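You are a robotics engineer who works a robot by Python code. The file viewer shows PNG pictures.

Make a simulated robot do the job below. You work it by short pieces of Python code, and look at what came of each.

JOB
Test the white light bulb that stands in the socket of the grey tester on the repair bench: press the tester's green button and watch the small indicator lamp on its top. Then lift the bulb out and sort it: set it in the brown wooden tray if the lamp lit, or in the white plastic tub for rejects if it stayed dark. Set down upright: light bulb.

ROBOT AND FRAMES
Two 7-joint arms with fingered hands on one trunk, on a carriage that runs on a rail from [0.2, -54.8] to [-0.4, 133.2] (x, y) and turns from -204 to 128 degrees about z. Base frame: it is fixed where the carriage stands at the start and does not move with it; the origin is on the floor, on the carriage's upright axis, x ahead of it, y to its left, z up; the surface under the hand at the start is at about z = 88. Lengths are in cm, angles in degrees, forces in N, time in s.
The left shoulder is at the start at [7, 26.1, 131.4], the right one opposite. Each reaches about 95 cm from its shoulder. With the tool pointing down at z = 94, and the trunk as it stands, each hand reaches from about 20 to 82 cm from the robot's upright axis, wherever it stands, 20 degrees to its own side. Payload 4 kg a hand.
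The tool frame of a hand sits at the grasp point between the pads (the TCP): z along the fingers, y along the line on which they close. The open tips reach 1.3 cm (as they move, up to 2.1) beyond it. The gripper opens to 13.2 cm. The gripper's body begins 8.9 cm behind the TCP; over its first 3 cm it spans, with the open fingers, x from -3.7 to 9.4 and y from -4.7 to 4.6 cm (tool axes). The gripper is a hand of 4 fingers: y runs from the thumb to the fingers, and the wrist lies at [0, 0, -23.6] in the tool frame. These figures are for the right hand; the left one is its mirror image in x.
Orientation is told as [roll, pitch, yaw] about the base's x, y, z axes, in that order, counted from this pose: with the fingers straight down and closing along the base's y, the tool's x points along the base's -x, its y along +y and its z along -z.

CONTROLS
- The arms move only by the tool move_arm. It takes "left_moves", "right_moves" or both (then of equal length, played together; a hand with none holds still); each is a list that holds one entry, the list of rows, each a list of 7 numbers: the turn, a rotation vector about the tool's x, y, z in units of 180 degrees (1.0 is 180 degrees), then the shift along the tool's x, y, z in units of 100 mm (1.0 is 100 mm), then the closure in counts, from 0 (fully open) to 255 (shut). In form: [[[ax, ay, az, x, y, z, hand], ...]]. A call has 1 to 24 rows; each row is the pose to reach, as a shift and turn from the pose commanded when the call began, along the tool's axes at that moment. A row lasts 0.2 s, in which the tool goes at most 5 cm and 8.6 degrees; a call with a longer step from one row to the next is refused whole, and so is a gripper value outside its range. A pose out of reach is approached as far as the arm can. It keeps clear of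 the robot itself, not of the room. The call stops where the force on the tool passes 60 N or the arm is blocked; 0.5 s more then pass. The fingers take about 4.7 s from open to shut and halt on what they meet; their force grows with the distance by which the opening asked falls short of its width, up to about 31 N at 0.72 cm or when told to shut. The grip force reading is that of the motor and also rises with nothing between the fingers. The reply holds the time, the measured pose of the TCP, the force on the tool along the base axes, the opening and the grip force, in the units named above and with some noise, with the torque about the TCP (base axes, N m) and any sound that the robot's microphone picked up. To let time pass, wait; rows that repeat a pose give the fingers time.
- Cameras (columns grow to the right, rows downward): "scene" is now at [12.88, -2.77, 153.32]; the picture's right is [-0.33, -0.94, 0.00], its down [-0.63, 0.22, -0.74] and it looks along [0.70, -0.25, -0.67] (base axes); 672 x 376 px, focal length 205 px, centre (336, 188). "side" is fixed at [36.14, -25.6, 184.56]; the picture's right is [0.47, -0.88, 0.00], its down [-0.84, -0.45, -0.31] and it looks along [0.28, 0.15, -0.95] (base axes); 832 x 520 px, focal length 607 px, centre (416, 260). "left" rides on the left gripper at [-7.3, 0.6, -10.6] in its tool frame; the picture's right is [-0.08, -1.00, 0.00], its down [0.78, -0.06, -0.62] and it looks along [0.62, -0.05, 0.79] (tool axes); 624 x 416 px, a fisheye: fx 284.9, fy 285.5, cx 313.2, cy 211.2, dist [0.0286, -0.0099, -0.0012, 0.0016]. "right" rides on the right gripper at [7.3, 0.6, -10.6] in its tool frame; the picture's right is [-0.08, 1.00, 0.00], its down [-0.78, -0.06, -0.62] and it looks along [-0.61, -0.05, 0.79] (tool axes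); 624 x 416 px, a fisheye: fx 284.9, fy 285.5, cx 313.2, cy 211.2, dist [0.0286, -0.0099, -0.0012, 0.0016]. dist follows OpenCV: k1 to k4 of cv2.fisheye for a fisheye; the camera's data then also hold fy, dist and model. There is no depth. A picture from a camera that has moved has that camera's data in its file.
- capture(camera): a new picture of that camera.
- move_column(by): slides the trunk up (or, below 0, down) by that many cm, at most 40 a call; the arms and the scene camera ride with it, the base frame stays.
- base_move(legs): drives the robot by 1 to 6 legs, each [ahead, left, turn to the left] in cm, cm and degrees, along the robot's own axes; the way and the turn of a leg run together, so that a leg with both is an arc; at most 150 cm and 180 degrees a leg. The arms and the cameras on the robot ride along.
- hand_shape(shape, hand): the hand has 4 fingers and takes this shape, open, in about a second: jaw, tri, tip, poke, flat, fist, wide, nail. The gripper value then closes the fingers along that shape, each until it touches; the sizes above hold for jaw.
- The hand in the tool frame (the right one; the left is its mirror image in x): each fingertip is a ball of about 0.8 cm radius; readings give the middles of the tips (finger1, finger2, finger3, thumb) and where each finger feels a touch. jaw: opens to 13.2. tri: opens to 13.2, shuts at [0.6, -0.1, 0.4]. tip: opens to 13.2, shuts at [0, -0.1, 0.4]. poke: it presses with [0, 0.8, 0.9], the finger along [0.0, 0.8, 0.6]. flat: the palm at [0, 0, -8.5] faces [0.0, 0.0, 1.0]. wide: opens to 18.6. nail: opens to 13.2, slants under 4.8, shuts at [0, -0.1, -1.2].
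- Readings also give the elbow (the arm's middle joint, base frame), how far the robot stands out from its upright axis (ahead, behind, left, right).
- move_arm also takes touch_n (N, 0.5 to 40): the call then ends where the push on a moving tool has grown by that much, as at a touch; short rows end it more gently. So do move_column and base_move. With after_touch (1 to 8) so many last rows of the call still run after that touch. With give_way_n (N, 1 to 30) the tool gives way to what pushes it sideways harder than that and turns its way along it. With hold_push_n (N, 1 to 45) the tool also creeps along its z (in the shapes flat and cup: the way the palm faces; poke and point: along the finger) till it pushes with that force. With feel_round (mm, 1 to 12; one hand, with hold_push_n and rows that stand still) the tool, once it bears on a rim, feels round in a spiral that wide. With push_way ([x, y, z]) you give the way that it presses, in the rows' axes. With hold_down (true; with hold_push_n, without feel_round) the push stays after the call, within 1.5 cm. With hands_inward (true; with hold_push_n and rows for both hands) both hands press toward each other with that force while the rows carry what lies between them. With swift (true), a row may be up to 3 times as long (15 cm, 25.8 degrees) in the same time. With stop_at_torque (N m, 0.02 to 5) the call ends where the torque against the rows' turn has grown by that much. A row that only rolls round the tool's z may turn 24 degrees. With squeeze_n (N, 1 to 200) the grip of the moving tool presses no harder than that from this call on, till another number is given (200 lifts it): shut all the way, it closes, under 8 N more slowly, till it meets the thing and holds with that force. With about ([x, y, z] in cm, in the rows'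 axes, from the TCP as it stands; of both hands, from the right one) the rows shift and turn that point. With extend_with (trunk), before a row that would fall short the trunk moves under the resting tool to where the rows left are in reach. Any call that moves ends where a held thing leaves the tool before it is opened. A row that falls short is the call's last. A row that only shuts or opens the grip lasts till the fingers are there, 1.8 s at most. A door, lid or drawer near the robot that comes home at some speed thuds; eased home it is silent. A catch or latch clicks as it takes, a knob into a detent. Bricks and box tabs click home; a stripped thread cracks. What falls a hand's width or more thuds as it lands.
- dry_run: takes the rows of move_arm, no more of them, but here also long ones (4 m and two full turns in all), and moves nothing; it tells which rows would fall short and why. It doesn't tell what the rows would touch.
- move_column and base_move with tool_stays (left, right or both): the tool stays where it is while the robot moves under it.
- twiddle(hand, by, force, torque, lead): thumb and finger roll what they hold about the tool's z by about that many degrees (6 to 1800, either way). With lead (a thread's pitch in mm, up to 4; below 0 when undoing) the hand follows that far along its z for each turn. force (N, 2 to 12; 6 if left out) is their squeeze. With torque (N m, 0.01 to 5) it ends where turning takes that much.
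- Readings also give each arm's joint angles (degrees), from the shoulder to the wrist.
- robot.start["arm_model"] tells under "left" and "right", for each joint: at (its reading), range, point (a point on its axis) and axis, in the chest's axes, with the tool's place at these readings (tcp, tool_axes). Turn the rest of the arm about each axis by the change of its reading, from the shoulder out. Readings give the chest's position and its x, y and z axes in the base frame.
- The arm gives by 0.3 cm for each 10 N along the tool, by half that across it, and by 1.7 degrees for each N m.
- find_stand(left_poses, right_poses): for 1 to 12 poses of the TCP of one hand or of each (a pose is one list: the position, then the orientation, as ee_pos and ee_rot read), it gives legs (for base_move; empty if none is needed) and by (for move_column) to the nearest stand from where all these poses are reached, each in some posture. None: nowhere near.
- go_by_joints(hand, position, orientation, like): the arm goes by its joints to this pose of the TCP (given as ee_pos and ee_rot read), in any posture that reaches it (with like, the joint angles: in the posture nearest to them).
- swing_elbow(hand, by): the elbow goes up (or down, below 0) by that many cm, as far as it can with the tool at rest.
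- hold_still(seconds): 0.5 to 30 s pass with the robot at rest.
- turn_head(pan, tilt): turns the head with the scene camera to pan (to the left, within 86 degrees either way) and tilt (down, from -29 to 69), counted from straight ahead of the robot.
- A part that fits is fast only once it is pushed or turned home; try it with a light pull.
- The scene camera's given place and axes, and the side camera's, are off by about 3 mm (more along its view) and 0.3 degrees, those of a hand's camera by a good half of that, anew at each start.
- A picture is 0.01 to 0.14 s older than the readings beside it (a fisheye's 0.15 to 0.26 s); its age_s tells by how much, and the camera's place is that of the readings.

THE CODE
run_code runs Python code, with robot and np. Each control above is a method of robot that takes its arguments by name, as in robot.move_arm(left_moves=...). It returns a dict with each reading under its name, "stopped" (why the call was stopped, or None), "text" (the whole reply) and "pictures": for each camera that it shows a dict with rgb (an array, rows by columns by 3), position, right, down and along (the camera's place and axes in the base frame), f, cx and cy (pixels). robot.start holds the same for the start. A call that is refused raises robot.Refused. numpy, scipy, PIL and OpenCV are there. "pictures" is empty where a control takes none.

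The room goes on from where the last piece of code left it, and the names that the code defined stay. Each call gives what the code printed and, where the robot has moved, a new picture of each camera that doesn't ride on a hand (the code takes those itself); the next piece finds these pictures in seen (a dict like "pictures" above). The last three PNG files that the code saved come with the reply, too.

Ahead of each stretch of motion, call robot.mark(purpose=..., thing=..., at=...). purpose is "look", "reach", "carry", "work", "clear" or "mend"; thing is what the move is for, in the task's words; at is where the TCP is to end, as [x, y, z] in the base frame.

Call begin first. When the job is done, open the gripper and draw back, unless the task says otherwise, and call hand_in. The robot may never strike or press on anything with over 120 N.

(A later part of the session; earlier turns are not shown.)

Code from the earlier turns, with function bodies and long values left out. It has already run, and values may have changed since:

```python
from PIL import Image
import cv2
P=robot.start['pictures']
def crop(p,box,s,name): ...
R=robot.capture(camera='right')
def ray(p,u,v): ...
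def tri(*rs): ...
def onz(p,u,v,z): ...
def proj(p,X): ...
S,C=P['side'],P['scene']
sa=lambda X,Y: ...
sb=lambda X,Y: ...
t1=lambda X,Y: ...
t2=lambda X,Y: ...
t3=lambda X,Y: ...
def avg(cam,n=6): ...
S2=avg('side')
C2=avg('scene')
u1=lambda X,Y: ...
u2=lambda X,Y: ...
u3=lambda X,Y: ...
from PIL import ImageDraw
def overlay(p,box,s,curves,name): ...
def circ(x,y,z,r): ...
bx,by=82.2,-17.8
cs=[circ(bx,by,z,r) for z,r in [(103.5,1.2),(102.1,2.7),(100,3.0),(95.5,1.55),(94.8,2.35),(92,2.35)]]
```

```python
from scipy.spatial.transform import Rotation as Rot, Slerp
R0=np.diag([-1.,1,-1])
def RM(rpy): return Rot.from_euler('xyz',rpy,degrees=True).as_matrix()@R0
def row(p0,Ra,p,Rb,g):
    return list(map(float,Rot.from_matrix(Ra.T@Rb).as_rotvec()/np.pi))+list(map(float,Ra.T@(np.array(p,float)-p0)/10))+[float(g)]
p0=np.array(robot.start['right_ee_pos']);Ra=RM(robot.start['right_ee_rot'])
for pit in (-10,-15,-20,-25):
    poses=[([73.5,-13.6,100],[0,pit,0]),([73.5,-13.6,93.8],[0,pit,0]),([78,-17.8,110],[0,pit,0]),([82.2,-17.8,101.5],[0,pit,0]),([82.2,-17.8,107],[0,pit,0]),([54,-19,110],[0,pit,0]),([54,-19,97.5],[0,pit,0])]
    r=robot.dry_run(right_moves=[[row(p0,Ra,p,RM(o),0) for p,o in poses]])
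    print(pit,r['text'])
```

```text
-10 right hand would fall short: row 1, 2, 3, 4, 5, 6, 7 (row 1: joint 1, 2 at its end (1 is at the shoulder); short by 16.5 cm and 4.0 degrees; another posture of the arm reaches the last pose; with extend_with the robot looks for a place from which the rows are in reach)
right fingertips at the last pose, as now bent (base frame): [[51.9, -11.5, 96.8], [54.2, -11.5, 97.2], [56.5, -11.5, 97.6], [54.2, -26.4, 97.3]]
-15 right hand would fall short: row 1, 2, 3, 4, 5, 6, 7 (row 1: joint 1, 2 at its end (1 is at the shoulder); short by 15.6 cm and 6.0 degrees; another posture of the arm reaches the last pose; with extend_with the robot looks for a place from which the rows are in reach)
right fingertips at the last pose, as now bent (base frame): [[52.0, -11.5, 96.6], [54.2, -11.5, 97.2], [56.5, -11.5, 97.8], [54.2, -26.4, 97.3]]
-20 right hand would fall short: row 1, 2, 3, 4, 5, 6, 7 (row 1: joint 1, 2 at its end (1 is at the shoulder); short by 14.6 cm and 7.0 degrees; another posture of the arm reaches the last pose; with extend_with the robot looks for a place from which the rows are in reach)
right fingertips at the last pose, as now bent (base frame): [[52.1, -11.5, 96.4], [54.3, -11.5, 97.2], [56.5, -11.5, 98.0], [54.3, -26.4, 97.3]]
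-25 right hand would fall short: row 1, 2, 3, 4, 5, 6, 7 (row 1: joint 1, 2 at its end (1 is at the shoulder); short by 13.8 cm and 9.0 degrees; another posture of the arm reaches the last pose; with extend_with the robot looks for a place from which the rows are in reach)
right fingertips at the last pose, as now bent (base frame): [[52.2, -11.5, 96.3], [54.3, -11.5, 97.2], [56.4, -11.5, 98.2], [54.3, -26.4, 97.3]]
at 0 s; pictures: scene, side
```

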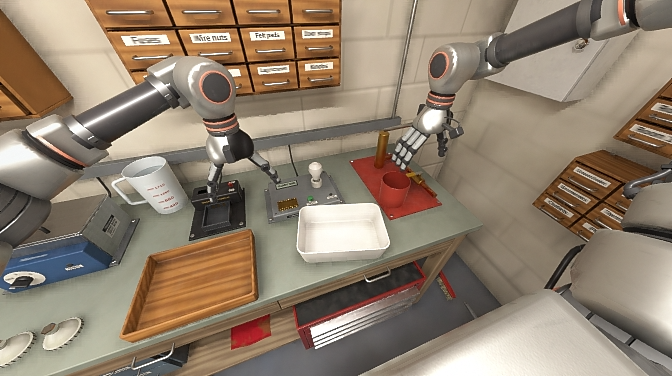

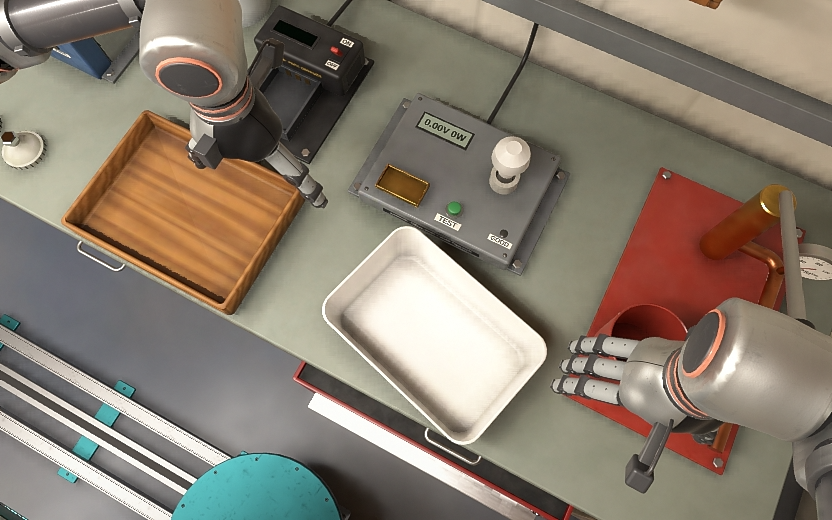

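```python
from scipy.optimize import least_squares
AM=robot.start['arm_model']
def fk(hand,q):
    m=AM[hand];T=np.eye(4);pts=[]
    for i in range(7):
        a=np.array(m['axis'][i]);a=a/np.linalg.norm(a);c=np.array(m['point'][i])
        pts.append((T@np.r_[c,1])[:3])
        Ri=Rot.from_rotvec(a*np.radians(q[i]-m['at'][i])).as_matrix()
        Ti=np.eye(4);Ti[:3,:3]=Ri;Ti[:3,3]=c-Ri@c;T=T@Ti
    return (T@np.r_[m['tcp'],1])[:3],T[:3,:3]@np.array(m['tool_axes']).T,np.array(pts)
def ik(hand,q0,p,Rw,by=0,hd=0,cz=131.36):
    Rz=Rot.from_euler('z',hd,degrees=True).as_matrix();o=np.array([0,by,cz])
    pc=Rz.T@(np.array(p)-o);Rc=Rz.T@Rw;rg=np.array(AM[hand]['range'])
    def f(q):
        a,b,_=fk(hand,q)
        lim=np.maximum(0,8-np.minimum(q-rg[:,0],rg[:,1]-q))
        return np.r_[a-pc,30*Rot.from_matrix(b@Rc.T).as_rotvec(),0.004*(q-q0),0.01*lim]
    s=least_squares(f,np.clip(q0,rg[:,0]+1.01,rg[:,1]-1.01),bounds=(rg[:,0]+1,rg[:,1]-1))
    return s.x,np.linalg.norm(s.fun[:6]),fk(hand,s.x)[2]@Rz.T+o
def sim(hand,poses,by=0,hd=0,cz=131.36):
    q=np.array(AM[hand]['at']);Rz=Rot.from_euler('z',hd,degrees=True).as_matrix()
    a,b,_=fk(hand,q);a=Rz@a+[0,by,cz];b=Rz@b
    for p,o in poses:
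        sl=Slerp([0,1],Rot.from_matrix([b,RM(o)]));w=0
        for t in np.linspace(0,1,6)[1:]:
            q,e,pts=ik(hand,q,a+(np.array(p)-a)*t,sl(t).as_matrix(),by,hd,cz);w=max(w,e)
        a=np.array(p,float);b=RM(o)
        print('  ',p,o,'err',round(w,2),q.round(),'elbow',pts[3].round())
for hd in (20,28,35):
  for pit in (-10,):
    print('right',hd,pit)
    o=[0,pit,15]
    sim('right',[([73.5,-13.6,93.8],o),([80,-17.8,108],o),([82.2,-17.8,101.5],o),([54,-19,110],o),([54,-19,97.5],o)],0,hd)
for by_,hd in ((0,-35),(-15,-25)):
    print('left',by_,hd)
    o=[0,-10,-25]
    sim('left',[([73.5,-13.6,93.8],o),([80,-17.8,108],o),([82.2,-17.8,101.5],o),([54,-19,110],o),([54,-19,97.5],o),([54,24,98],o)],by_,hd)
crop(C2,(420,0,672,376),3,'a.png')
```

```text
right 20 -10
   [73.5, -13.6, 93.8] [0, -10, 15] err 1.8 [-65. 146.  14.  81. -47.  30. 108.] elbow [ 50. -31. 142.]
   [80, -17.8, 108] [0, -10, 15] err 0.35 [-60. 142.  23.  64. -45.  54.  96.] elbow [ 49. -34. 144.]
   [82.2, -17.8, 101.5] [0, -10, 15] err 1.21 [-65. 146.  14.  62. -32.  44.  88.] elbow [ 50. -31. 142.]
   [54, -19, 110] [0, -10, 15] err 0.0 [-23. 140.  -2. 122. -65.  36. 129.] elbow [ 37. -40. 156.]
   [54, -19, 97.5] [0, -10, 15] err 0.0 [-46. 140.   6. 118. -89.  27. 152.] elbow [ 45. -37. 149.]
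right 28 -10
   [73.5, -13.6, 93.8] [0, -10, 15] err 0.0 [-61. 140.   4.  85. -45.  27. 107.] elbow [ 53. -28. 143.]
   [80, -17.8, 108] [0, -10, 15] err 0.0 [-48. 135.   5.  74. -41.  48.  94.] elbow [ 50. -33. 147.]
   [82.2, -17.8, 101.5] [0, -10, 15] err 0.0 [-59. 136.   8.  67. -37.  43.  91.] elbow [ 52. -31. 142.]
   [54, -19, 110] [0, -10, 15] err 0.0 [-11. 142. -21. 128. -63.  29. 125.] elbow [ 37. -37. 159.]
   [54, -19, 97.5] [0, -10, 15] err 0.0 [-38. 138. -10. 123. -96.  21. 160.] elbow [ 47. -33. 151.]
right 35 -10
   [73.5, -13.6, 93.8] [0, -10, 15] err 0.0 [-53. 133.  -6.  90. -47.  23. 108.] elbow [ 54. -27. 144.]
   [80, -17.8, 108] [0, -10, 15] err 0.0 [-36. 129.  -8.  80. -42.  45.  95.] elbow [ 51. -32. 148.]
   [82.2, -17.8, 101.5] [0, -10, 15] err 0.0 [-49. 127.  -2.  73. -39.  41.  91.] elbow [ 53. -31. 144.]
   [54, -19, 110] [0, -10, 15] err 0.0 [ -1. 143. -38. 132. -63.  26. 121.] elbow [ 37. -35. 160.]
   [54, -19, 97.5] [0, -10, 15] err 0.01 [ -26.  131.  -23.  127. -104.   23.  164.] elbow [ 48. -34. 151.]
left 0 -35
   [73.5, -13.6, 93.8] [0, -10, -25] err 0.0 [  73.   40.  -83.   67. -107.   74.  -52.] elbow [ 57.  18. 123.]
   [80, -17.8, 108] [0, -10, -25] err 0.0 [  86.   30.  -79.   46. -103.   85.  -65.] elbow [ 58.  11. 130.]
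   [82.2, -17.8, 101.5] [0, -10, -25] err 0.0 [  82.   27.  -79.   36. -103.   78.  -71.] elbow [ 57.   9. 127.]
   [54, -19, 110] [0, -10, -25] err 0.0 [  86.   36.  -80.   99. -101.   95.  -18.] elbow [ 58.  15. 130.]
   [54, -19, 97.5] [0, -10, -25] err 0.0 [  76.   36.  -85.   97. -111.   85.  -18.] elbow [ 57.  15. 124.]
   [54, 24, 98] [0, -10, -25] err 0.0 [  70.  109.  -92.  125. -103.   60.  -60.] elbow [ 35.  52. 134.]
left -15 -25
   [73.5, -13.6, 93.8] [0, -10, -25] err 0.0 [  72.   45.  -82.   72. -105.   73.  -62.] elbow [ 52.  16. 123.]
   [80, -17.8, 108] [0, -10, -25] err 0.0 [  86.   35.  -79.   54. -101.   85.  -72.] elbow [ 55.   9. 129.]
   [82.2, -17.8, 101.5] [0, -10, -25] err 0.0 [  81.   31.  -79.   44. -102.   79.  -77.] elbow [ 54.   7. 127.]
   [54, -19, 110] [0, -10, -25] err 0.0 [  85.   45.  -79.  110. -100.   94.  -26.] elbow [ 53.  16. 130.]
   [54, -19, 97.5] [0, -10, -25] err 0.0 [  74.   45.  -85.  108. -111.   83.  -26.] elbow [ 53.  16. 124.]
   [54, 24, 98] [0, -10, -25] err 0.0 [ 70. 109. -93. 111. -92.  57. -88.] elbow [ 25.  42. 134.]
at 0 s; pictures: a.png
```

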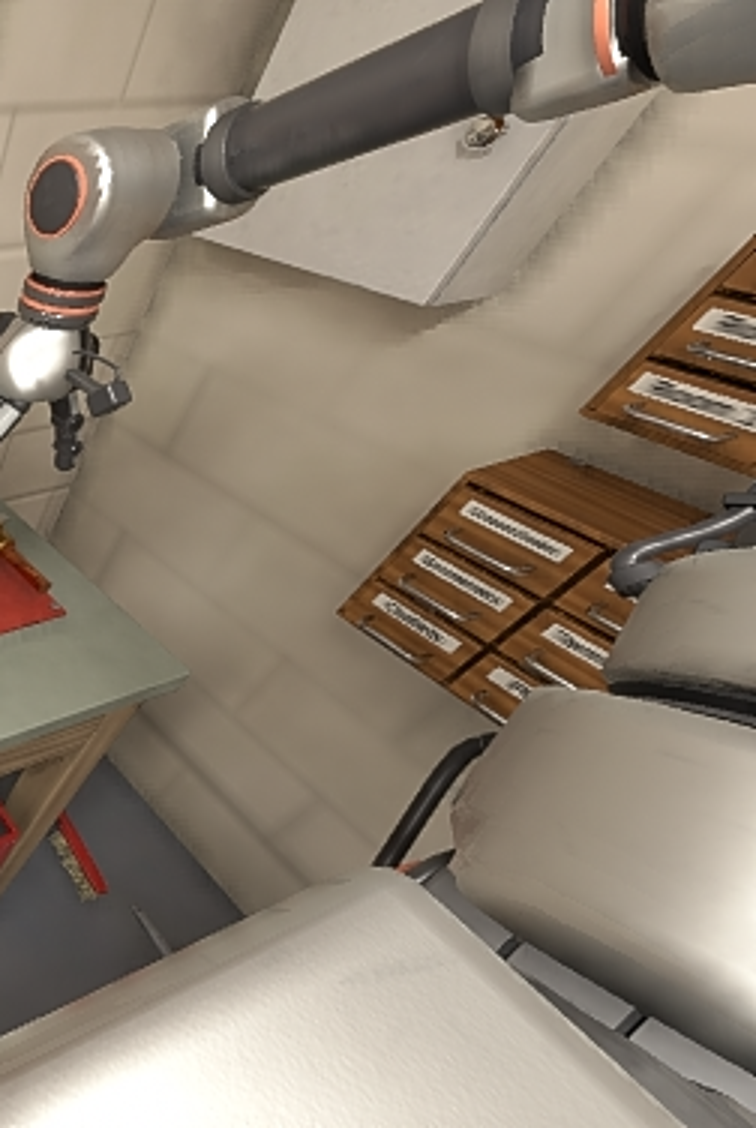

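```python
print('right wall foot',onz(C,420+110/3,760/3,0),onz(C,420+240/3,910/3,0))
print('bench corner',onz(C,420+188/3,677/3,88))
Rp=R['pictures']['right']
crop(Rp,(0,150,350,416),3,'a.png');crop(S2,(680,160,832,520),3,'b.png');crop(C2,(360,90,480,200),9,'c.png')
print('pump top',tri(ray(S,778,200),ray(C,384,133),ray(Rp,267,334)))
```

```text
right wall foot [  64.17 -126.26    0.  ] [  24.03 -126.16    0.  ]
bench corner [ 40.94 -74.01  88.  ]
pump top (array([ 89.65, -53.65, 107.52]), [0.14, 0.2, 0.31])
at 0 s; pictures: a.png, b.png, c.png
```

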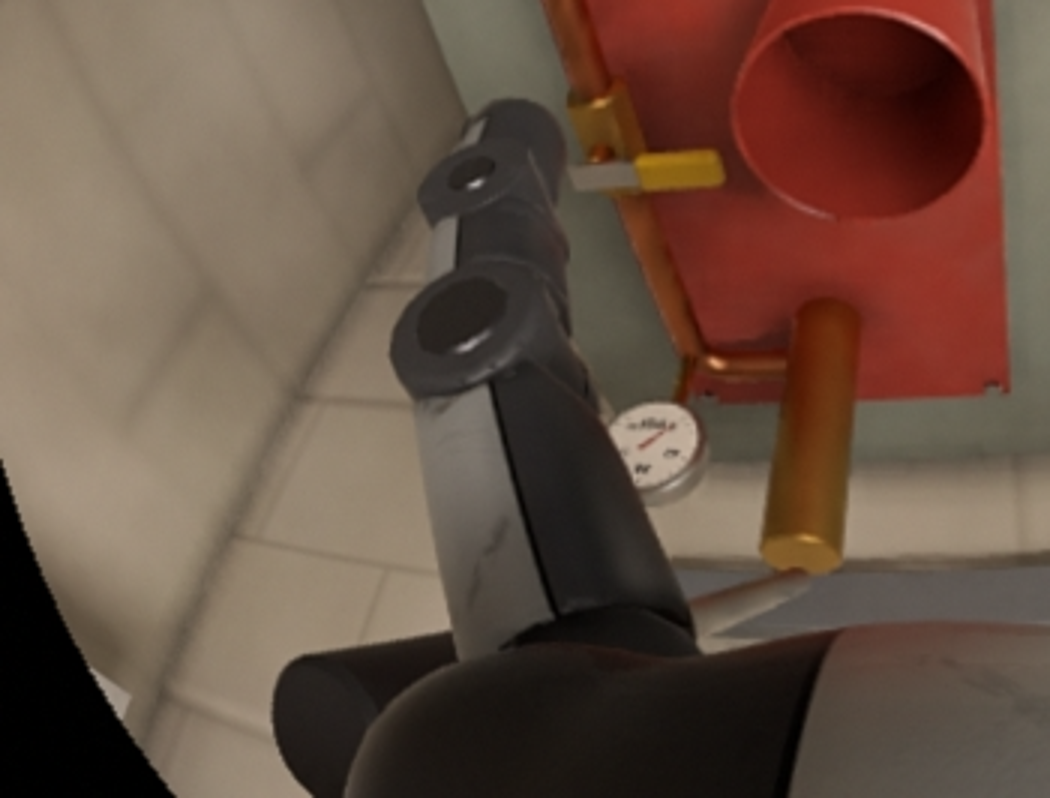

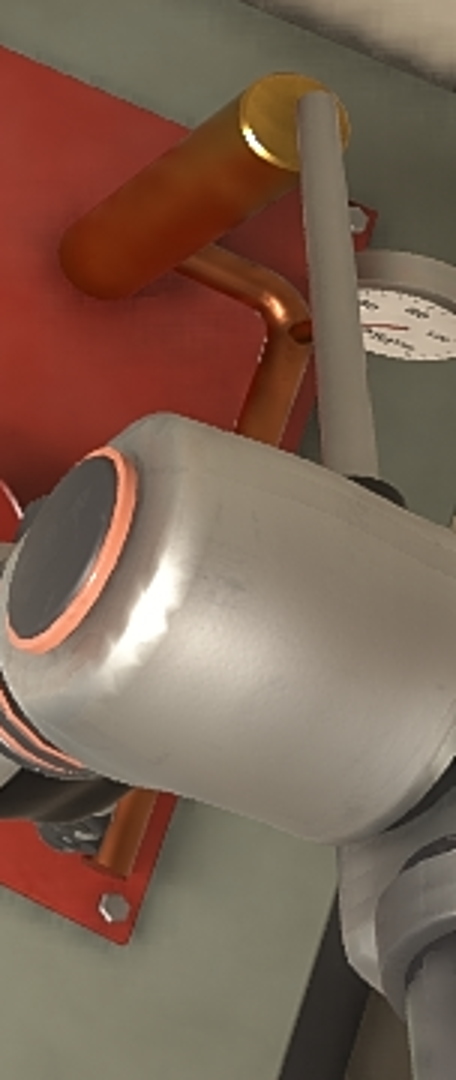

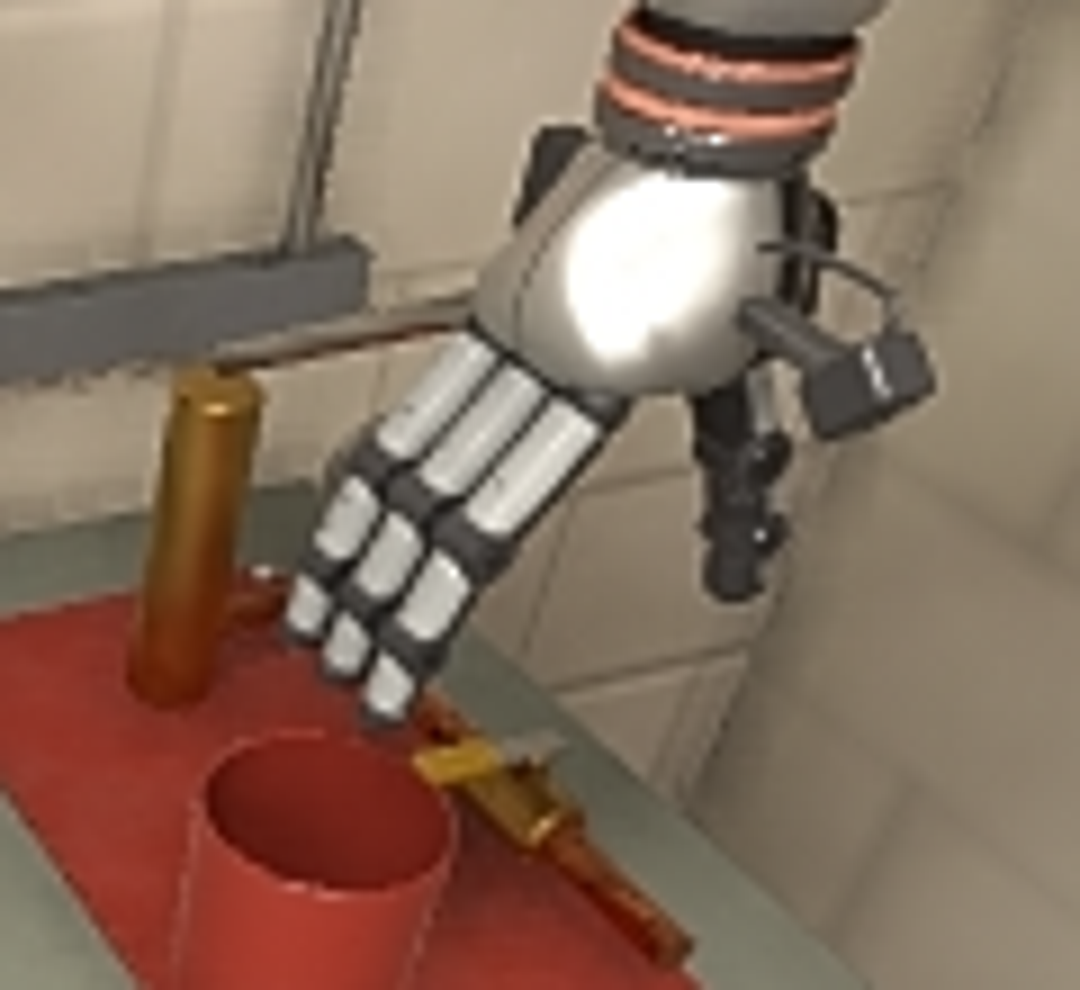

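```python
x,e=tri(ray(Rp,106,388),ray(C,449,115));print(x,e,np.hypot(*x[:2]))
print(proj(S,x))
```

```text
[ 59.11 -55.3  127.99] [0.08, 0.08] 80.94493251587772
[819.16237267 387.51123808]
at 0 s; pictures: none, as the robot has not moved
```

```python
robot.mark(purpose='reach',thing="tester's green button",at=[73.6,-13.6,94.0])
r=robot.base_move(legs=[[0,0,-37]],tool_stays='left');print(r['text'])
if not r['stopped']:
    r=robot.turn_head(pan=32,tilt=44)
    r=robot.hand_shape(shape='poke',hand='left');print(r['text'])
    Lp=robot.capture(camera='left')['pictures']['left'];crop(Lp,(0,0,624,416),2,'a.png')
```

```text
t: 5.7
left_ee_pos: [56.26, 6.11, 119.45]
left_ee_rot: [0.0, -0.1, 0.1]
left_wrist_force: [0.0, 0.0, -0.1]
left_moment: [-0.03, -0.01, -0.05]
left_opening: 13.17
left_finger_force: 0.1
left_shape: jaw
left_fingertips: [[-2.29, 7.36, 0.55], [-0.05, 7.39, 0.53], [2.27, 7.36, 0.46], [-0.04, -7.65, 0.45]]
left_joint angles: [88.2, 74.8, -68.0, 113.6, -82.2, 108.7, -13.0]
left_elbow: [52.69, 37.19, 132.12]
right_ee_pos: [15.82, -65.18, 120.17]
right_ee_rot: [0.0, 0.1, -37.1]
right_wrist_force: [0.7, -0.1, -0.7]
right_moment: [0.0, 0.0, 0.01]
right_opening: 13.16
right_finger_force: 0.2
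right_shape: jaw
right_fingertips: [[2.34, 7.38, 0.55], [0.06, 7.42, 0.47], [-2.3, 7.41, 0.49], [-0.02, -7.52, 0.42]]
right_joint angles: [-23.7, 143.7, -1.5, 95.4, -37.4, 61.1, 92.3]
right_elbow: [-11.67, -51.69, 157.55]
trunk travel left (down, up): [-79.1, 14.9]
robot x, y, heading: [-0.33, 0.0, -37.1]
stands out: [56.5, 103.0, 130.1, 67.7]
chest position: [-0.01, 0.02, 131.36]
chest axes: [[0.7979, -0.6028, 0.0], [0.6028, 0.7979, 0.0002], [-0.0001, -0.0001, 1.0]]
head pan, tilt: [-19.4, 42.1]
t: 8.9
left_ee_pos: [56.27, 6.13, 119.46]
left_ee_rot: [0.1, -0.1, 0.1]
left_wrist_force: [0.0, 0.6, 0.0]
left_moment: [0.0, 0.02, 0.02]
left_opening: 0.0
left_finger_force: 0.1
left_shape: poke
left_fingertips: [[-2.31, 0.92, -3.15], [0.05, 1.25, -2.84], [2.24, 0.97, -3.23], [-0.03, -0.06, 0.45]]
left_joint angles: [88.2, 74.8, -68.0, 113.6, -82.2, 108.7, -13.0]
left_elbow: [52.69, 37.19, 132.12]
right_ee_pos: [15.84, -65.16, 120.18]
right_ee_rot: [0.0, 0.1, -37.1]
right_wrist_force: [0.0, 0.4, 0.5]
right_moment: [-0.01, 0.02, 0.02]
right_opening: 13.16
right_finger_force: 0.0
right_shape: jaw
right_fingertips: [[2.34, 7.38, 0.55], [0.06, 7.42, 0.47], [-2.3, 7.41, 0.49], [-0.02, -7.52, 0.42]]
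right_joint angles: [-23.7, 143.7, -1.5, 95.4, -37.4, 61.1, 92.3]
right_elbow: [-11.67, -51.69, 157.55]
trunk travel left (down, up): [-79.1, 14.9]
robot x, y, heading: [-0.33, 0.0, -37.1]
stands out: [56.5, 103.0, 130.1, 67.7]
chest position: [0.0, 0.04, 131.36]
chest axes: [[0.798, -0.6027, 0.0], [0.6027, 0.798, 0.0], [0.0, 0.0, 1.0]]
head pan, tilt: [32.0, 44.0]
at 9 s; pictures: scene, side, a.png
```

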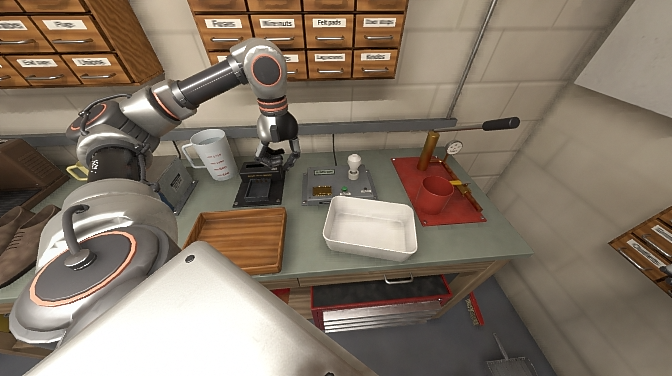

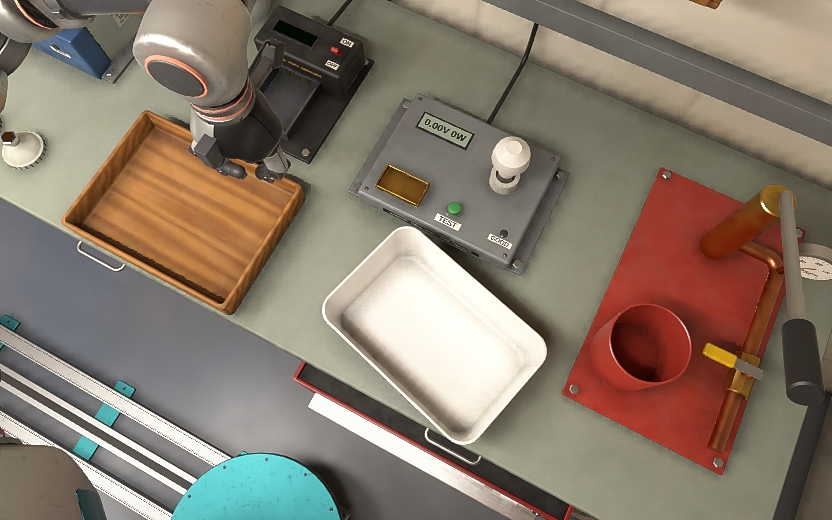

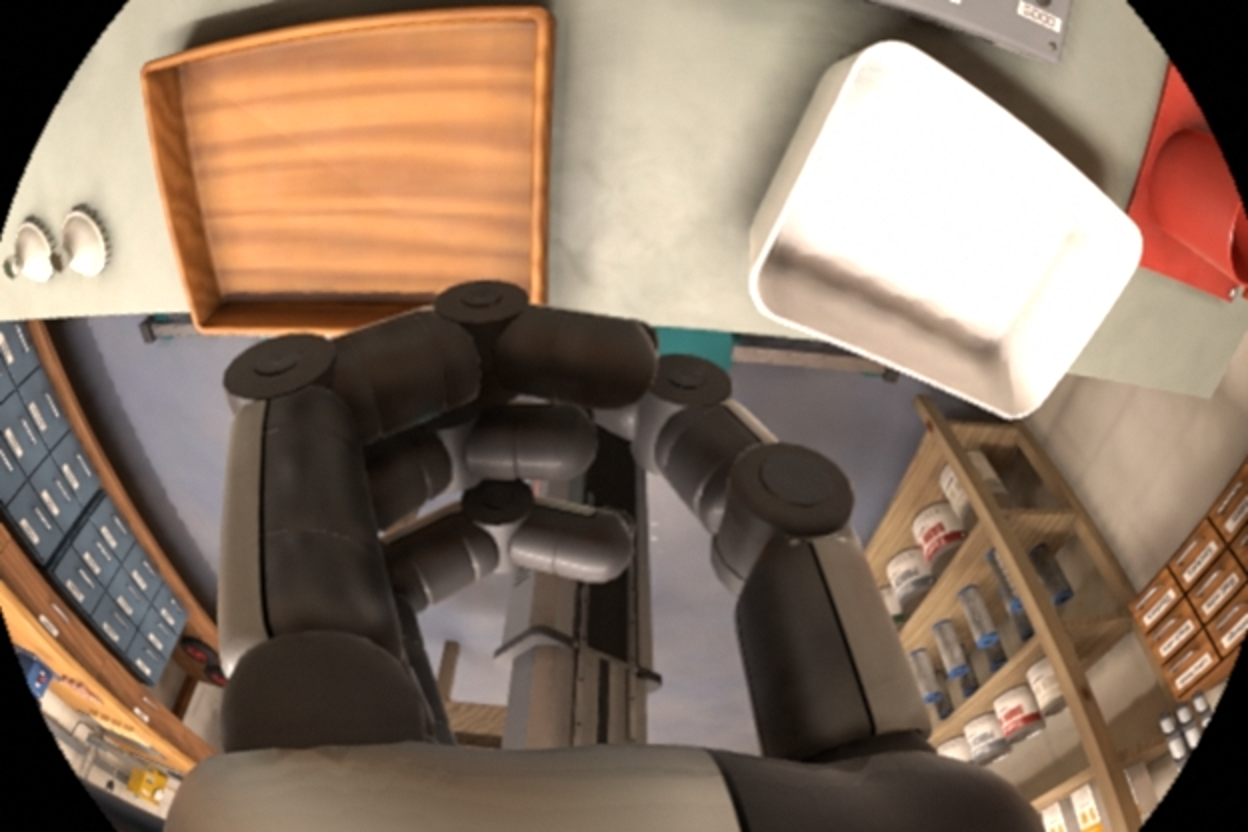

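```python
from math import comb
def bez(ctrl,n=200):
    c=np.array(ctrl,float);k=len(c)-1;t=np.linspace(0,1,n)[:,None]
    return sum(comb(k,i)*(1-t)**(k-i)*t**i*c[i] for i in range(k+1))
def mkrows(p0,Ra,pts,Rb,n,g0,g1=None,rot=(0,0.85),gr=(0,1)):
    g1=g0 if g1 is None else g1
    s=np.r_[0,np.cumsum(np.linalg.norm(np.diff(pts,axis=0),axis=1))];s/=s[-1]
    sl=Slerp([0,1],Rot.from_matrix([Ra,Rb]));rows=[];ps=[]
    for i in range(1,n+1):
        t=i/n;e=0.5-0.5*np.cos(np.pi*t)
        p=np.array([np.interp(e,s,pts[:,j]) for j in range(3)])
        a=np.clip((e-rot[0])/(rot[1]-rot[0]),0,1);b=np.clip((t-gr[0])/(gr[1]-gr[0]),0,1)
        rows.append(row(p0,Ra,p,sl(a).as_matrix(),round(g0+(g1-g0)*b)));ps.append(p)
    return rows,np.array(ps)
def show(r):
    print('stopped',r['stopped'])
    print('\n'.join(l for l in r['text'].split('\n') if not l.startswith(('right_','trunk','stands','head','chest axes','robot x'))))
C3=seen['scene'];S3=seen['side']
def green(p,X,w=8):
    u,v=proj(p,X).round().astype(int);a=p['rgb'][v-w:v+w,u-w:u+w].astype(float)
    m=np.clip(a[...,1]-np.maximum(a[...,0],a[...,2])-15,0,None);yy,xx=np.mgrid[v-w:v+w,u-w:u+w]
    return (m*xx).sum()/m.sum()+.5,(m*yy).sum()/m.sum()+.5
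B=np.array([73.8,-12.8,93.0])
print(tri(ray(S3,*green(S3,B,14)),ray(C3,*green(C3,B)),ray(C,*green(C,B))))
Rpress=RM([-12,-12,0]);ball=np.array([-0.03,-0.06,0.45])
pre=B+[0,0,0.85+2.0]-Rpress@ball
p0=np.array(r['left_ee_pos']);Ra=RM(r['left_ee_rot'])
rows,ps=mkrows(p0,Ra,bez([p0,[69,-8,114],pre+[0,0,9],pre]),Rpress,14,0)
print(pre,robot.dry_run(left_moves=[rows])['text'])
```

```text
(array([ 73.75, -12.76,  92.74]), [0.05, 0.02, 0.04])
[ 73.68173346 -12.64775088  96.26210828] every row is in reach
left fingertips at the last pose, as now bent (base frame): [[75.4, -11.3, 99.7], [73.2, -11.1, 98.7], [70.9, -11.3, 98.7], [73.8, -12.9, 95.9]]
at 9 s; pictures: scene, side
```

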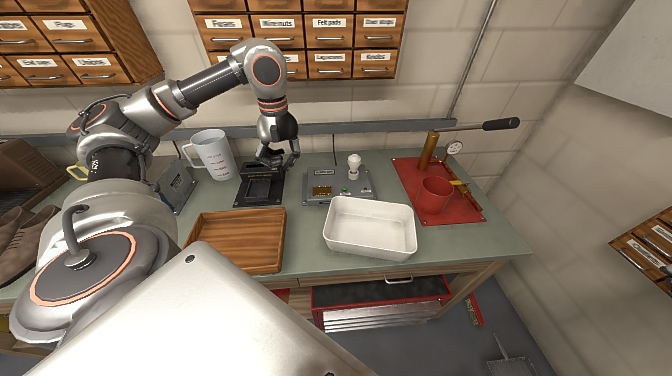

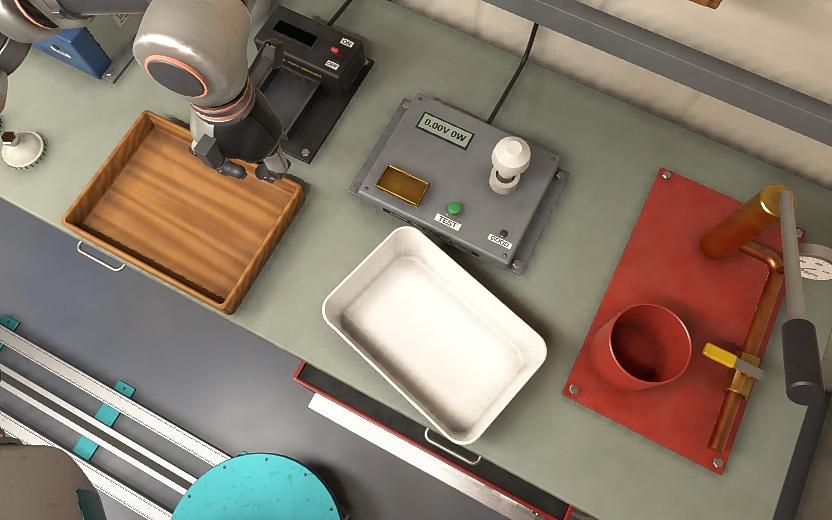

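```python
robot.mark(purpose='reach',thing="tester's green button",at=pre.round(1).tolist())
r=robot.move_arm(left_moves=[rows]);show(r)
Lp=robot.capture(camera='left')['pictures']['left']
Sp=robot.capture(camera='side')['pictures']['side'];Cp=robot.capture(camera='scene')['pictures']['scene']
tip=np.array(r['left_ee_pos'])+RM(r['left_ee_rot'])@ball;print('tip',tip)
cs=[circ(*B,1.1),circ(*tip,0.85)]
overlay(Lp,(0,0,624,416),2,cs+[circ(73.84,-21.84,92.1,0.7)],'a.png');overlay(Sp,(380,120,560,270),6,cs,'b.png');overlay(Cp,(300,130,390,220),11,cs,'c.png')
```

```text
stopped None
t: 12.1
left_ee_pos: [73.77, -12.63, 96.18]
left_ee_rot: [-12.1, -11.9, 0.0]
left_wrist_force: [0.5, 0.3, -0.9]
left_moment: [0.02, 0.0, 0.03]
left_opening: 0.0
left_finger_force: 0.1
left_shape: poke
left_fingertips: [[-2.27, 1.15, -3.41], [-0.04, 1.09, -3.31], [2.34, 1.06, -3.37], [-0.03, -0.06, 0.45]]
left_joint angles: [69.1, 50.3, -75.4, 77.6, -107.8, 69.4, -27.0]
left_elbow: [57.36, 22.89, 122.74]
left joints allow a turn about the tool's z of: [140.0, -200.0]
chest position: [0.0, 0.03, 131.34]
tip [ 73.88749216 -12.78299535  95.76794659]
at 12 s; pictures: scene, side, a.png, b.png, c.png
```

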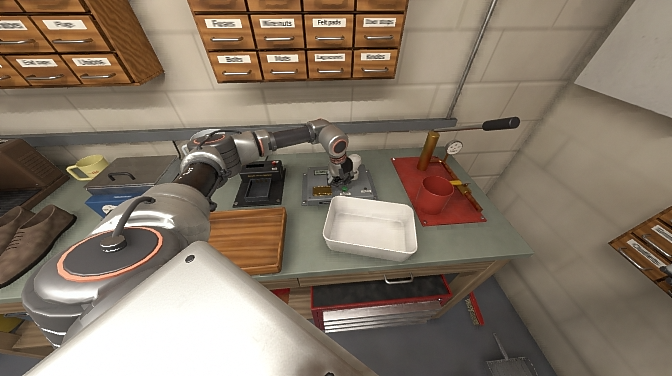

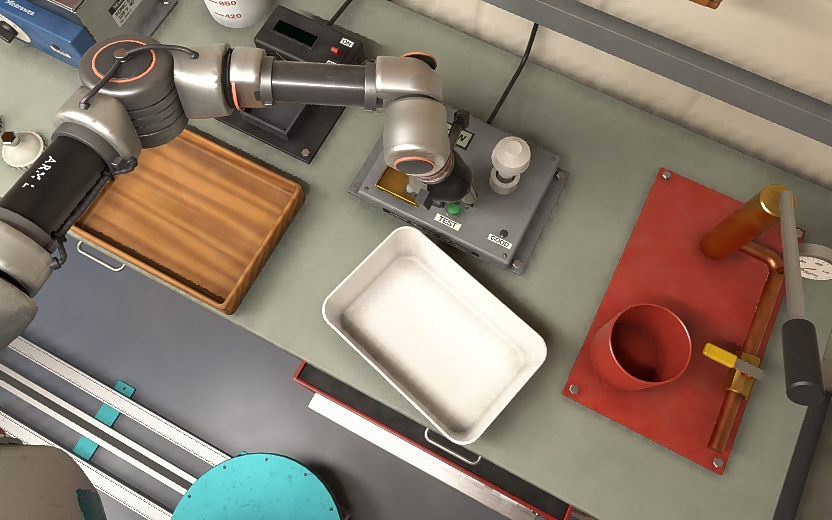

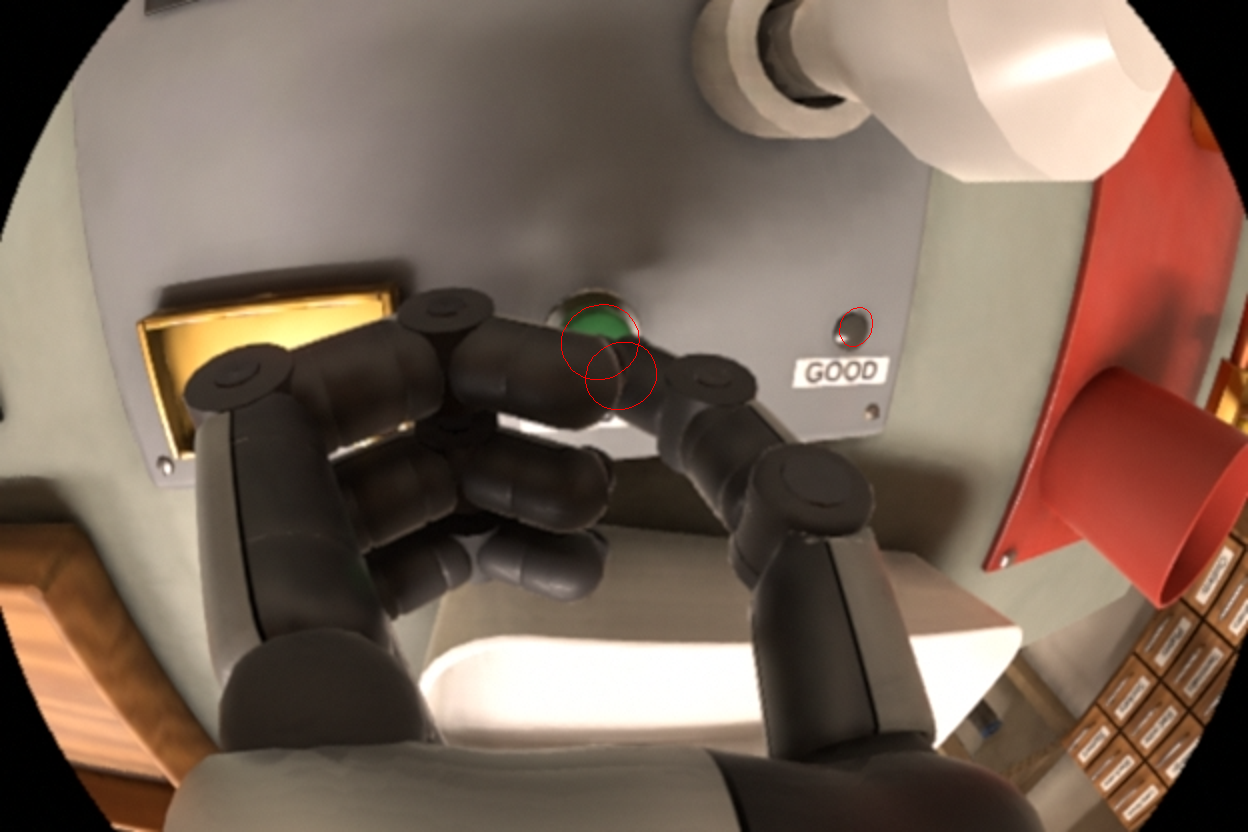

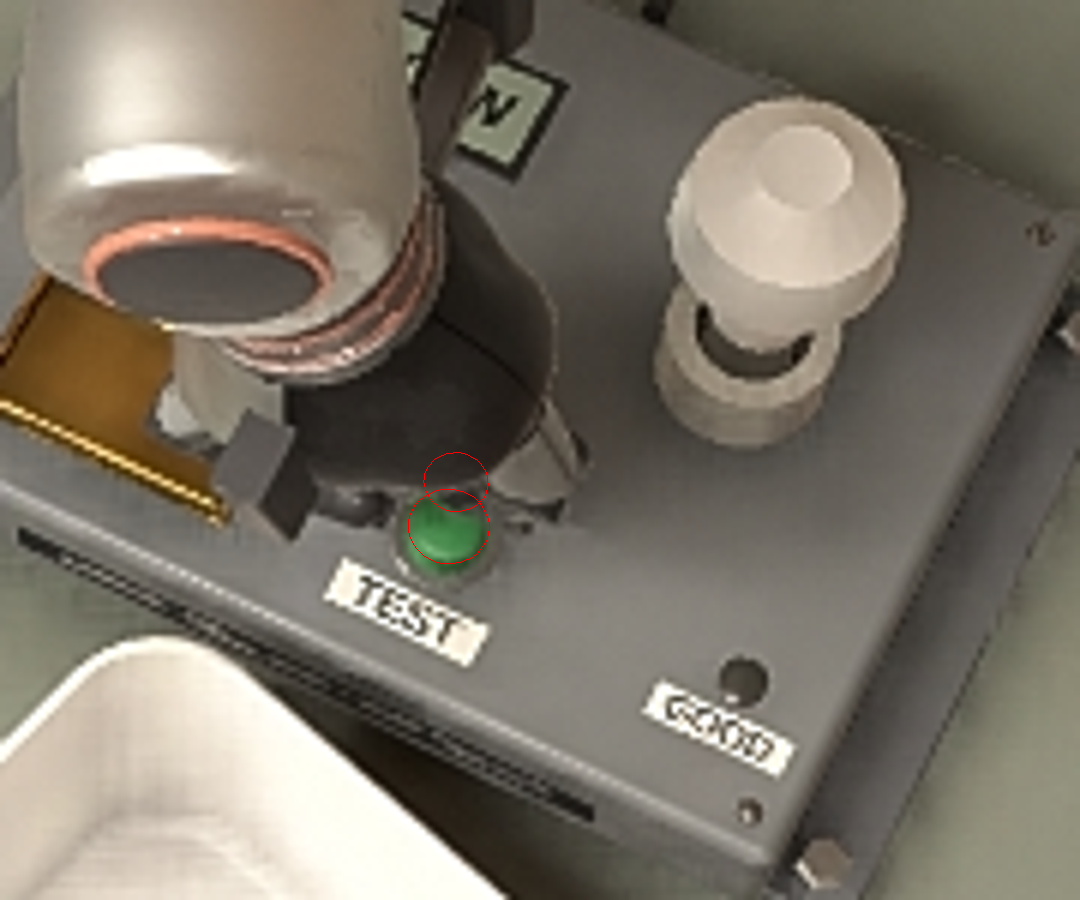

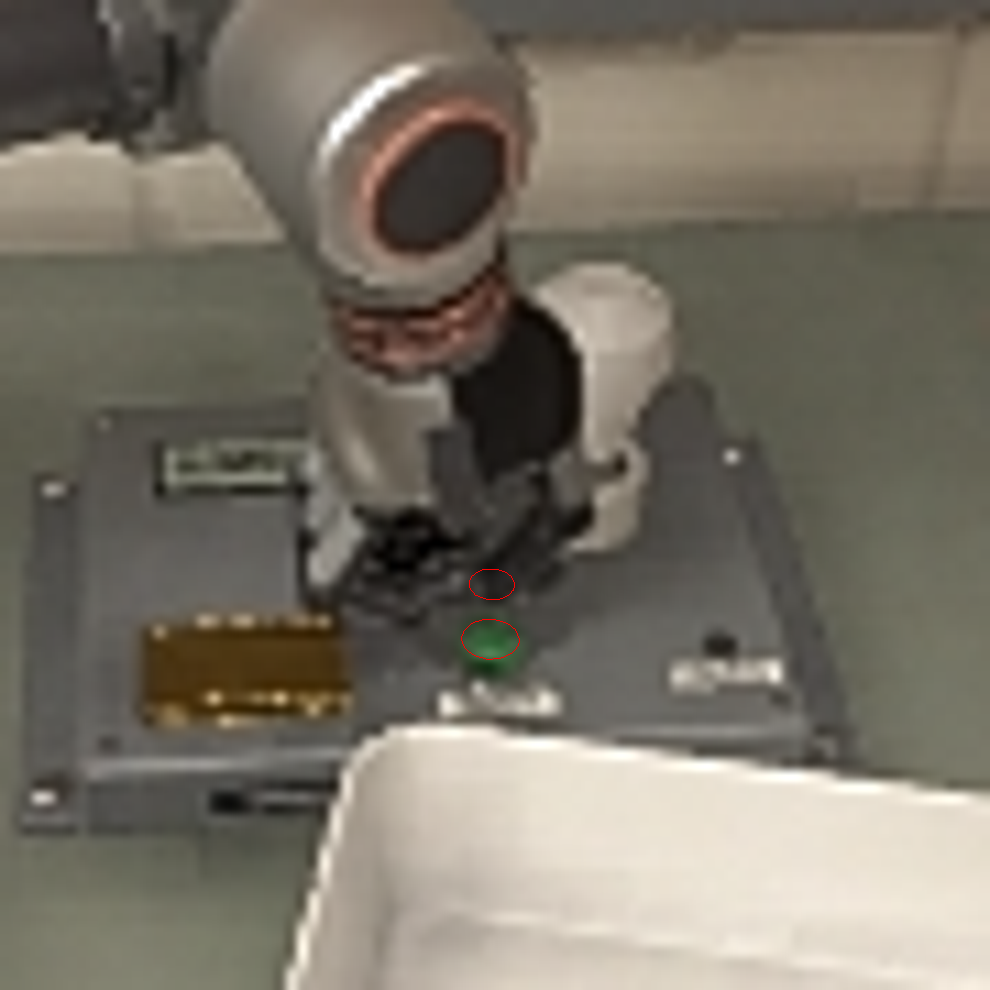

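```python
Lpre,Spre=Lp,Sp
p0=np.array(r['left_ee_pos']);Ra=RM(r['left_ee_rot'])
ds=[0.4,0.85,1.3,1.65,1.9,2.1,2.25,2.4,2.5,2.6]
rows=[row(p0,Ra,p0+[-0.1*min(1,d/1.6),0,-d],Ra,0) for d in ds]
robot.mark(purpose='work',thing="tester's green button",at=(p0+[-0.1,0,-2.6]).round(1).tolist())
r=robot.move_arm(left_moves=[rows],touch_n=18);show(r);print(r['pictures'].keys())
Lp=robot.capture(camera='left')['pictures']['left'];Sp=robot.capture(camera='side')['pictures']['side']
crop(Lp,(0,0,624,416),2,'a.png');crop(Sp,(380,120,560,270),6,'b.png')
```

```text
stopped None
t: 14.3
left_ee_pos: [73.64, -12.95, 94.35]
left_ee_rot: [-12.5, -12.1, 0.2]
left_wrist_force: [2.2, -1.8, 12.3]
left_moment: [-0.02, 0.02, 0.0]
left_opening: 0.0
left_finger_force: 0.0
left_shape: poke
left_fingertips: [[-2.27, 1.15, -3.41], [-0.04, 1.09, -3.31], [2.34, 1.06, -3.37], [0.01, 0.12, 0.39]]
left_touch: [-, -, -, [0.65, 0.42, 1.39]]
left_joint angles: [67.3, 49.6, -75.6, 76.2, -108.5, 66.9, -27.2]
left_elbow: [57.02, 22.6, 121.73]
left joints allow a turn about the tool's z of: [140.0, -200.0]
chest position: [-0.24, -0.04, 131.42]
heard: click
dict_keys([])
at 14 s; pictures: scene, side, a.png, b.png
```

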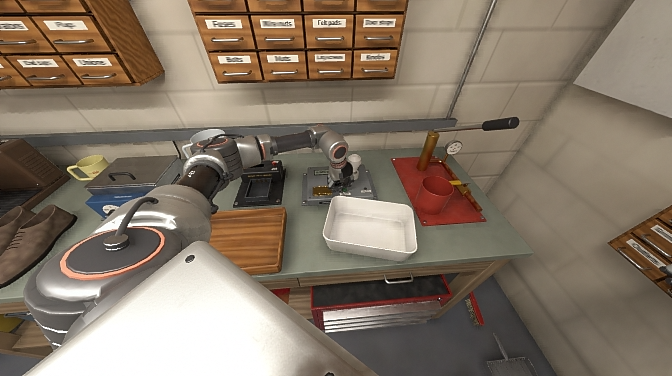

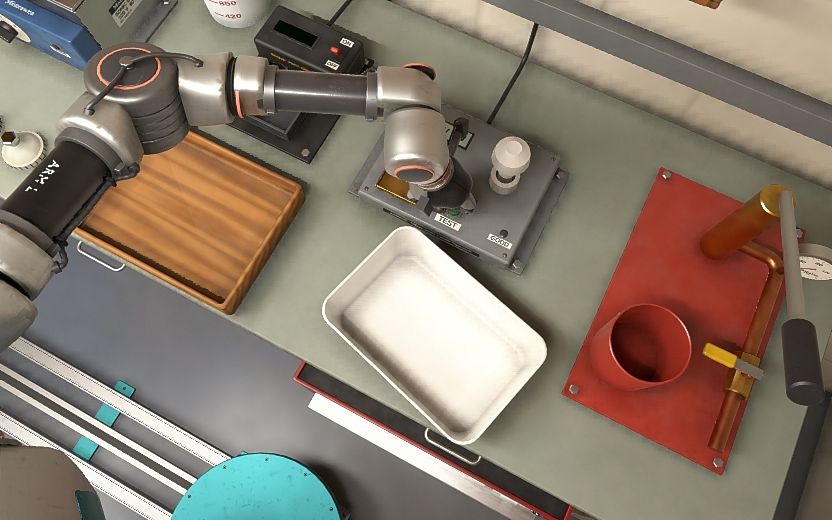

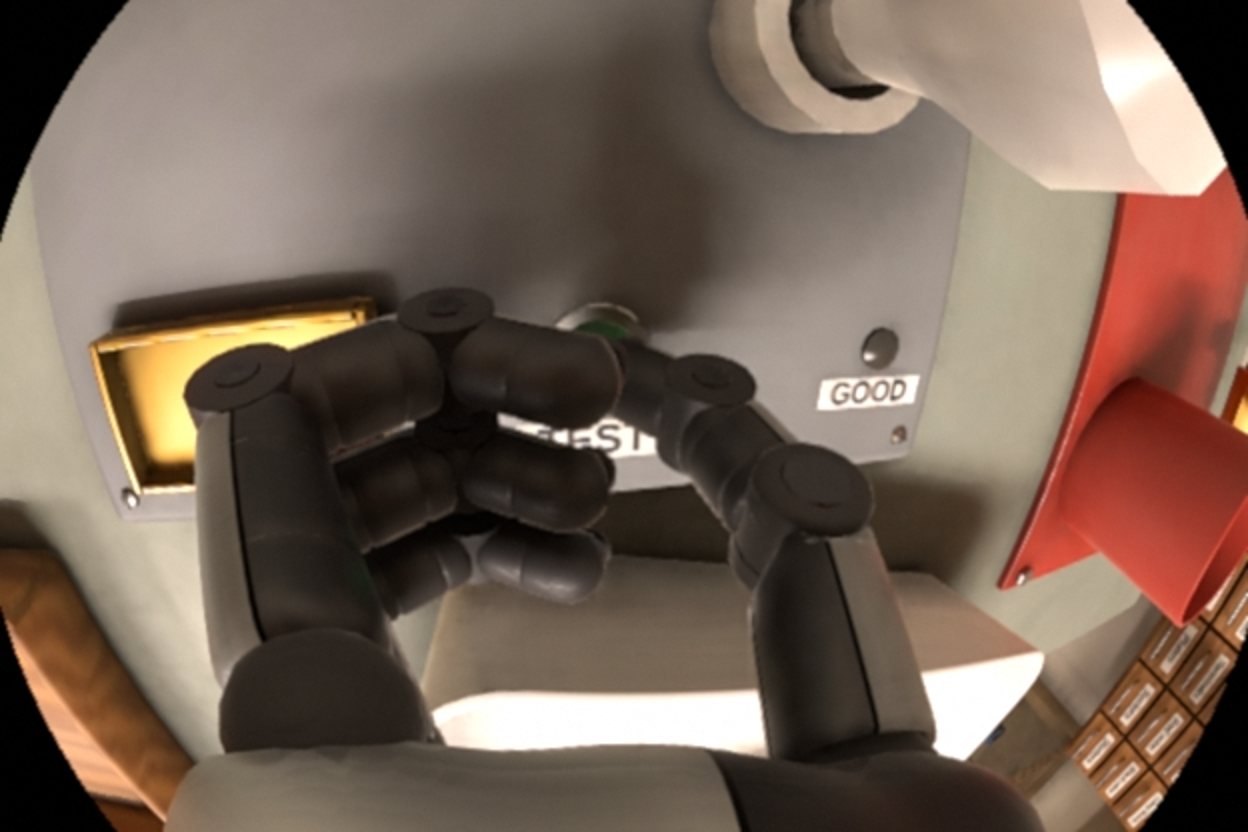

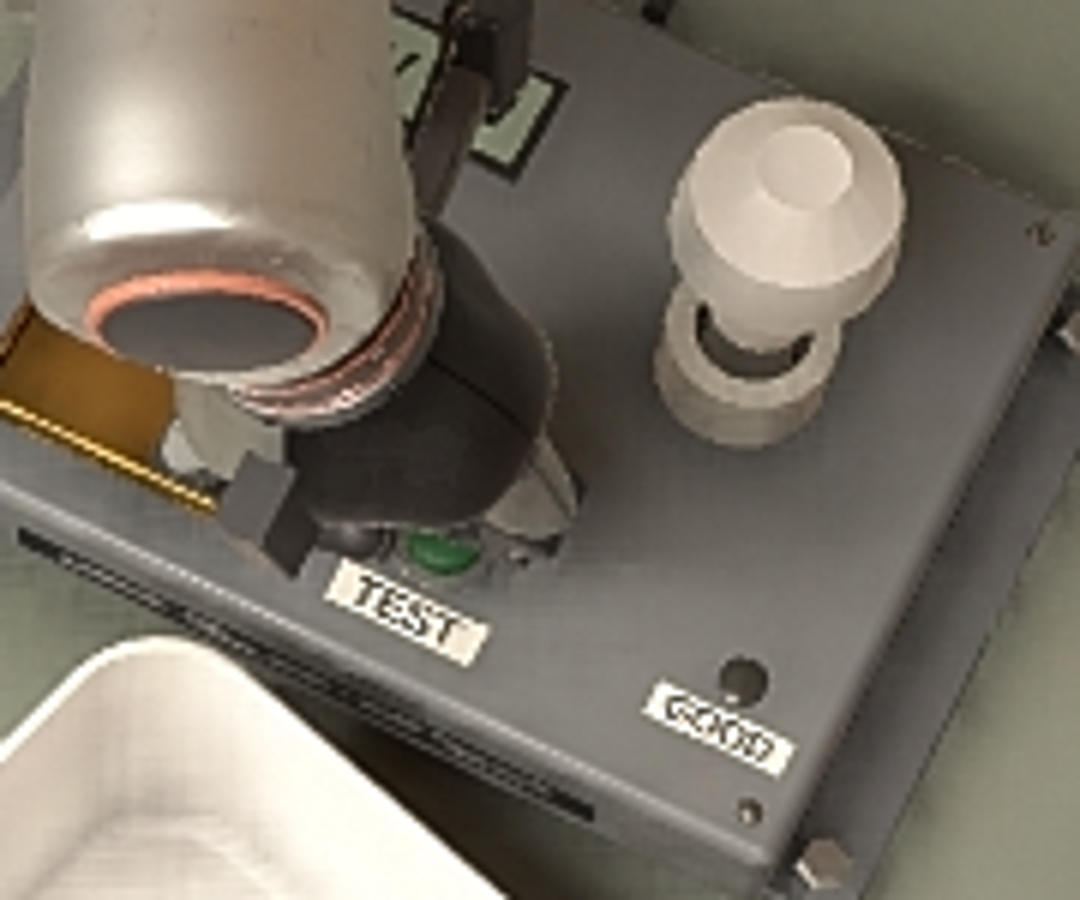

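```python
LAMP=np.array([73.84,-21.84,92.1])
def lampcrop(p,w):
    u,v=proj(p,LAMP).round().astype(int)
    return cv2.resize(np.ascontiguousarray(p['rgb'][v-w:v+w,u-w:u+w]),(200,200),interpolation=cv2.INTER_CUBIC),p['rgb'][v-2:v+2,u-2:u+2].reshape(-1,3).mean(0).round()
cols=[np.vstack([lampcrop(Lpre,30)[0],lampcrop(Spre,16)[0]])];print('before',lampcrop(Lpre,30)[1],lampcrop(Spre,16)[1])
for i in range(4):
    r=robot.hold_still(seconds=0.5)
    Lp=robot.capture(camera='left')['pictures']['left'];Sp=robot.capture(camera='side')['pictures']['side']
    a,b=lampcrop(Lp,30),lampcrop(Sp,16);cols.append(np.vstack([a[0],b[0]]))
    print(r['t'],r['left_ee_pos'],r['left_wrist_force'],r.get('heard'),a[1],b[1])
Image.fromarray(np.hstack(cols)).save('a.png')
def z(p,box,s): return cv2.resize(np.ascontiguousarray(p['rgb'][box[1]:box[3],box[0]:box[2]]),None,fx=s,fy=s,interpolation=cv2.INTER_CUBIC)
g=lambda a:(255*(a/255.)**0.65).astype(np.uint8)
Image.fromarray(g(np.hstack([z(Lpre,(265,135,340,205),8),z(Lp,(265,135,340,205),8)]))).save('b.png')
Image.fromarray(g(np.hstack([z(Spre,(435,192,475,232),15),z(Sp,(435,192,475,232),15)]))).save('c.png')
```

```text
before [84. 74. 63.] [73. 67. 58.]
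14.8 [73.64, -12.95, 94.35] [2.1, -1.7, 13.6] None [76. 67. 57.] [72. 66. 57.]
15.3 [73.65, -12.92, 94.32] [1.6, -1.7, 13.8] None [84. 73. 62.] [72. 66. 57.]
15.9 [73.64, -12.91, 94.35] [1.9, -0.8, 12.9] None [81. 71. 60.] [71. 66. 57.]
16.4 [73.63, -12.91, 94.38] [1.8, -1.2, 12.1] None [76. 66. 56.] [71. 66. 56.]
at 16 s; pictures: scene, side, a.png, b.png, c.png
```

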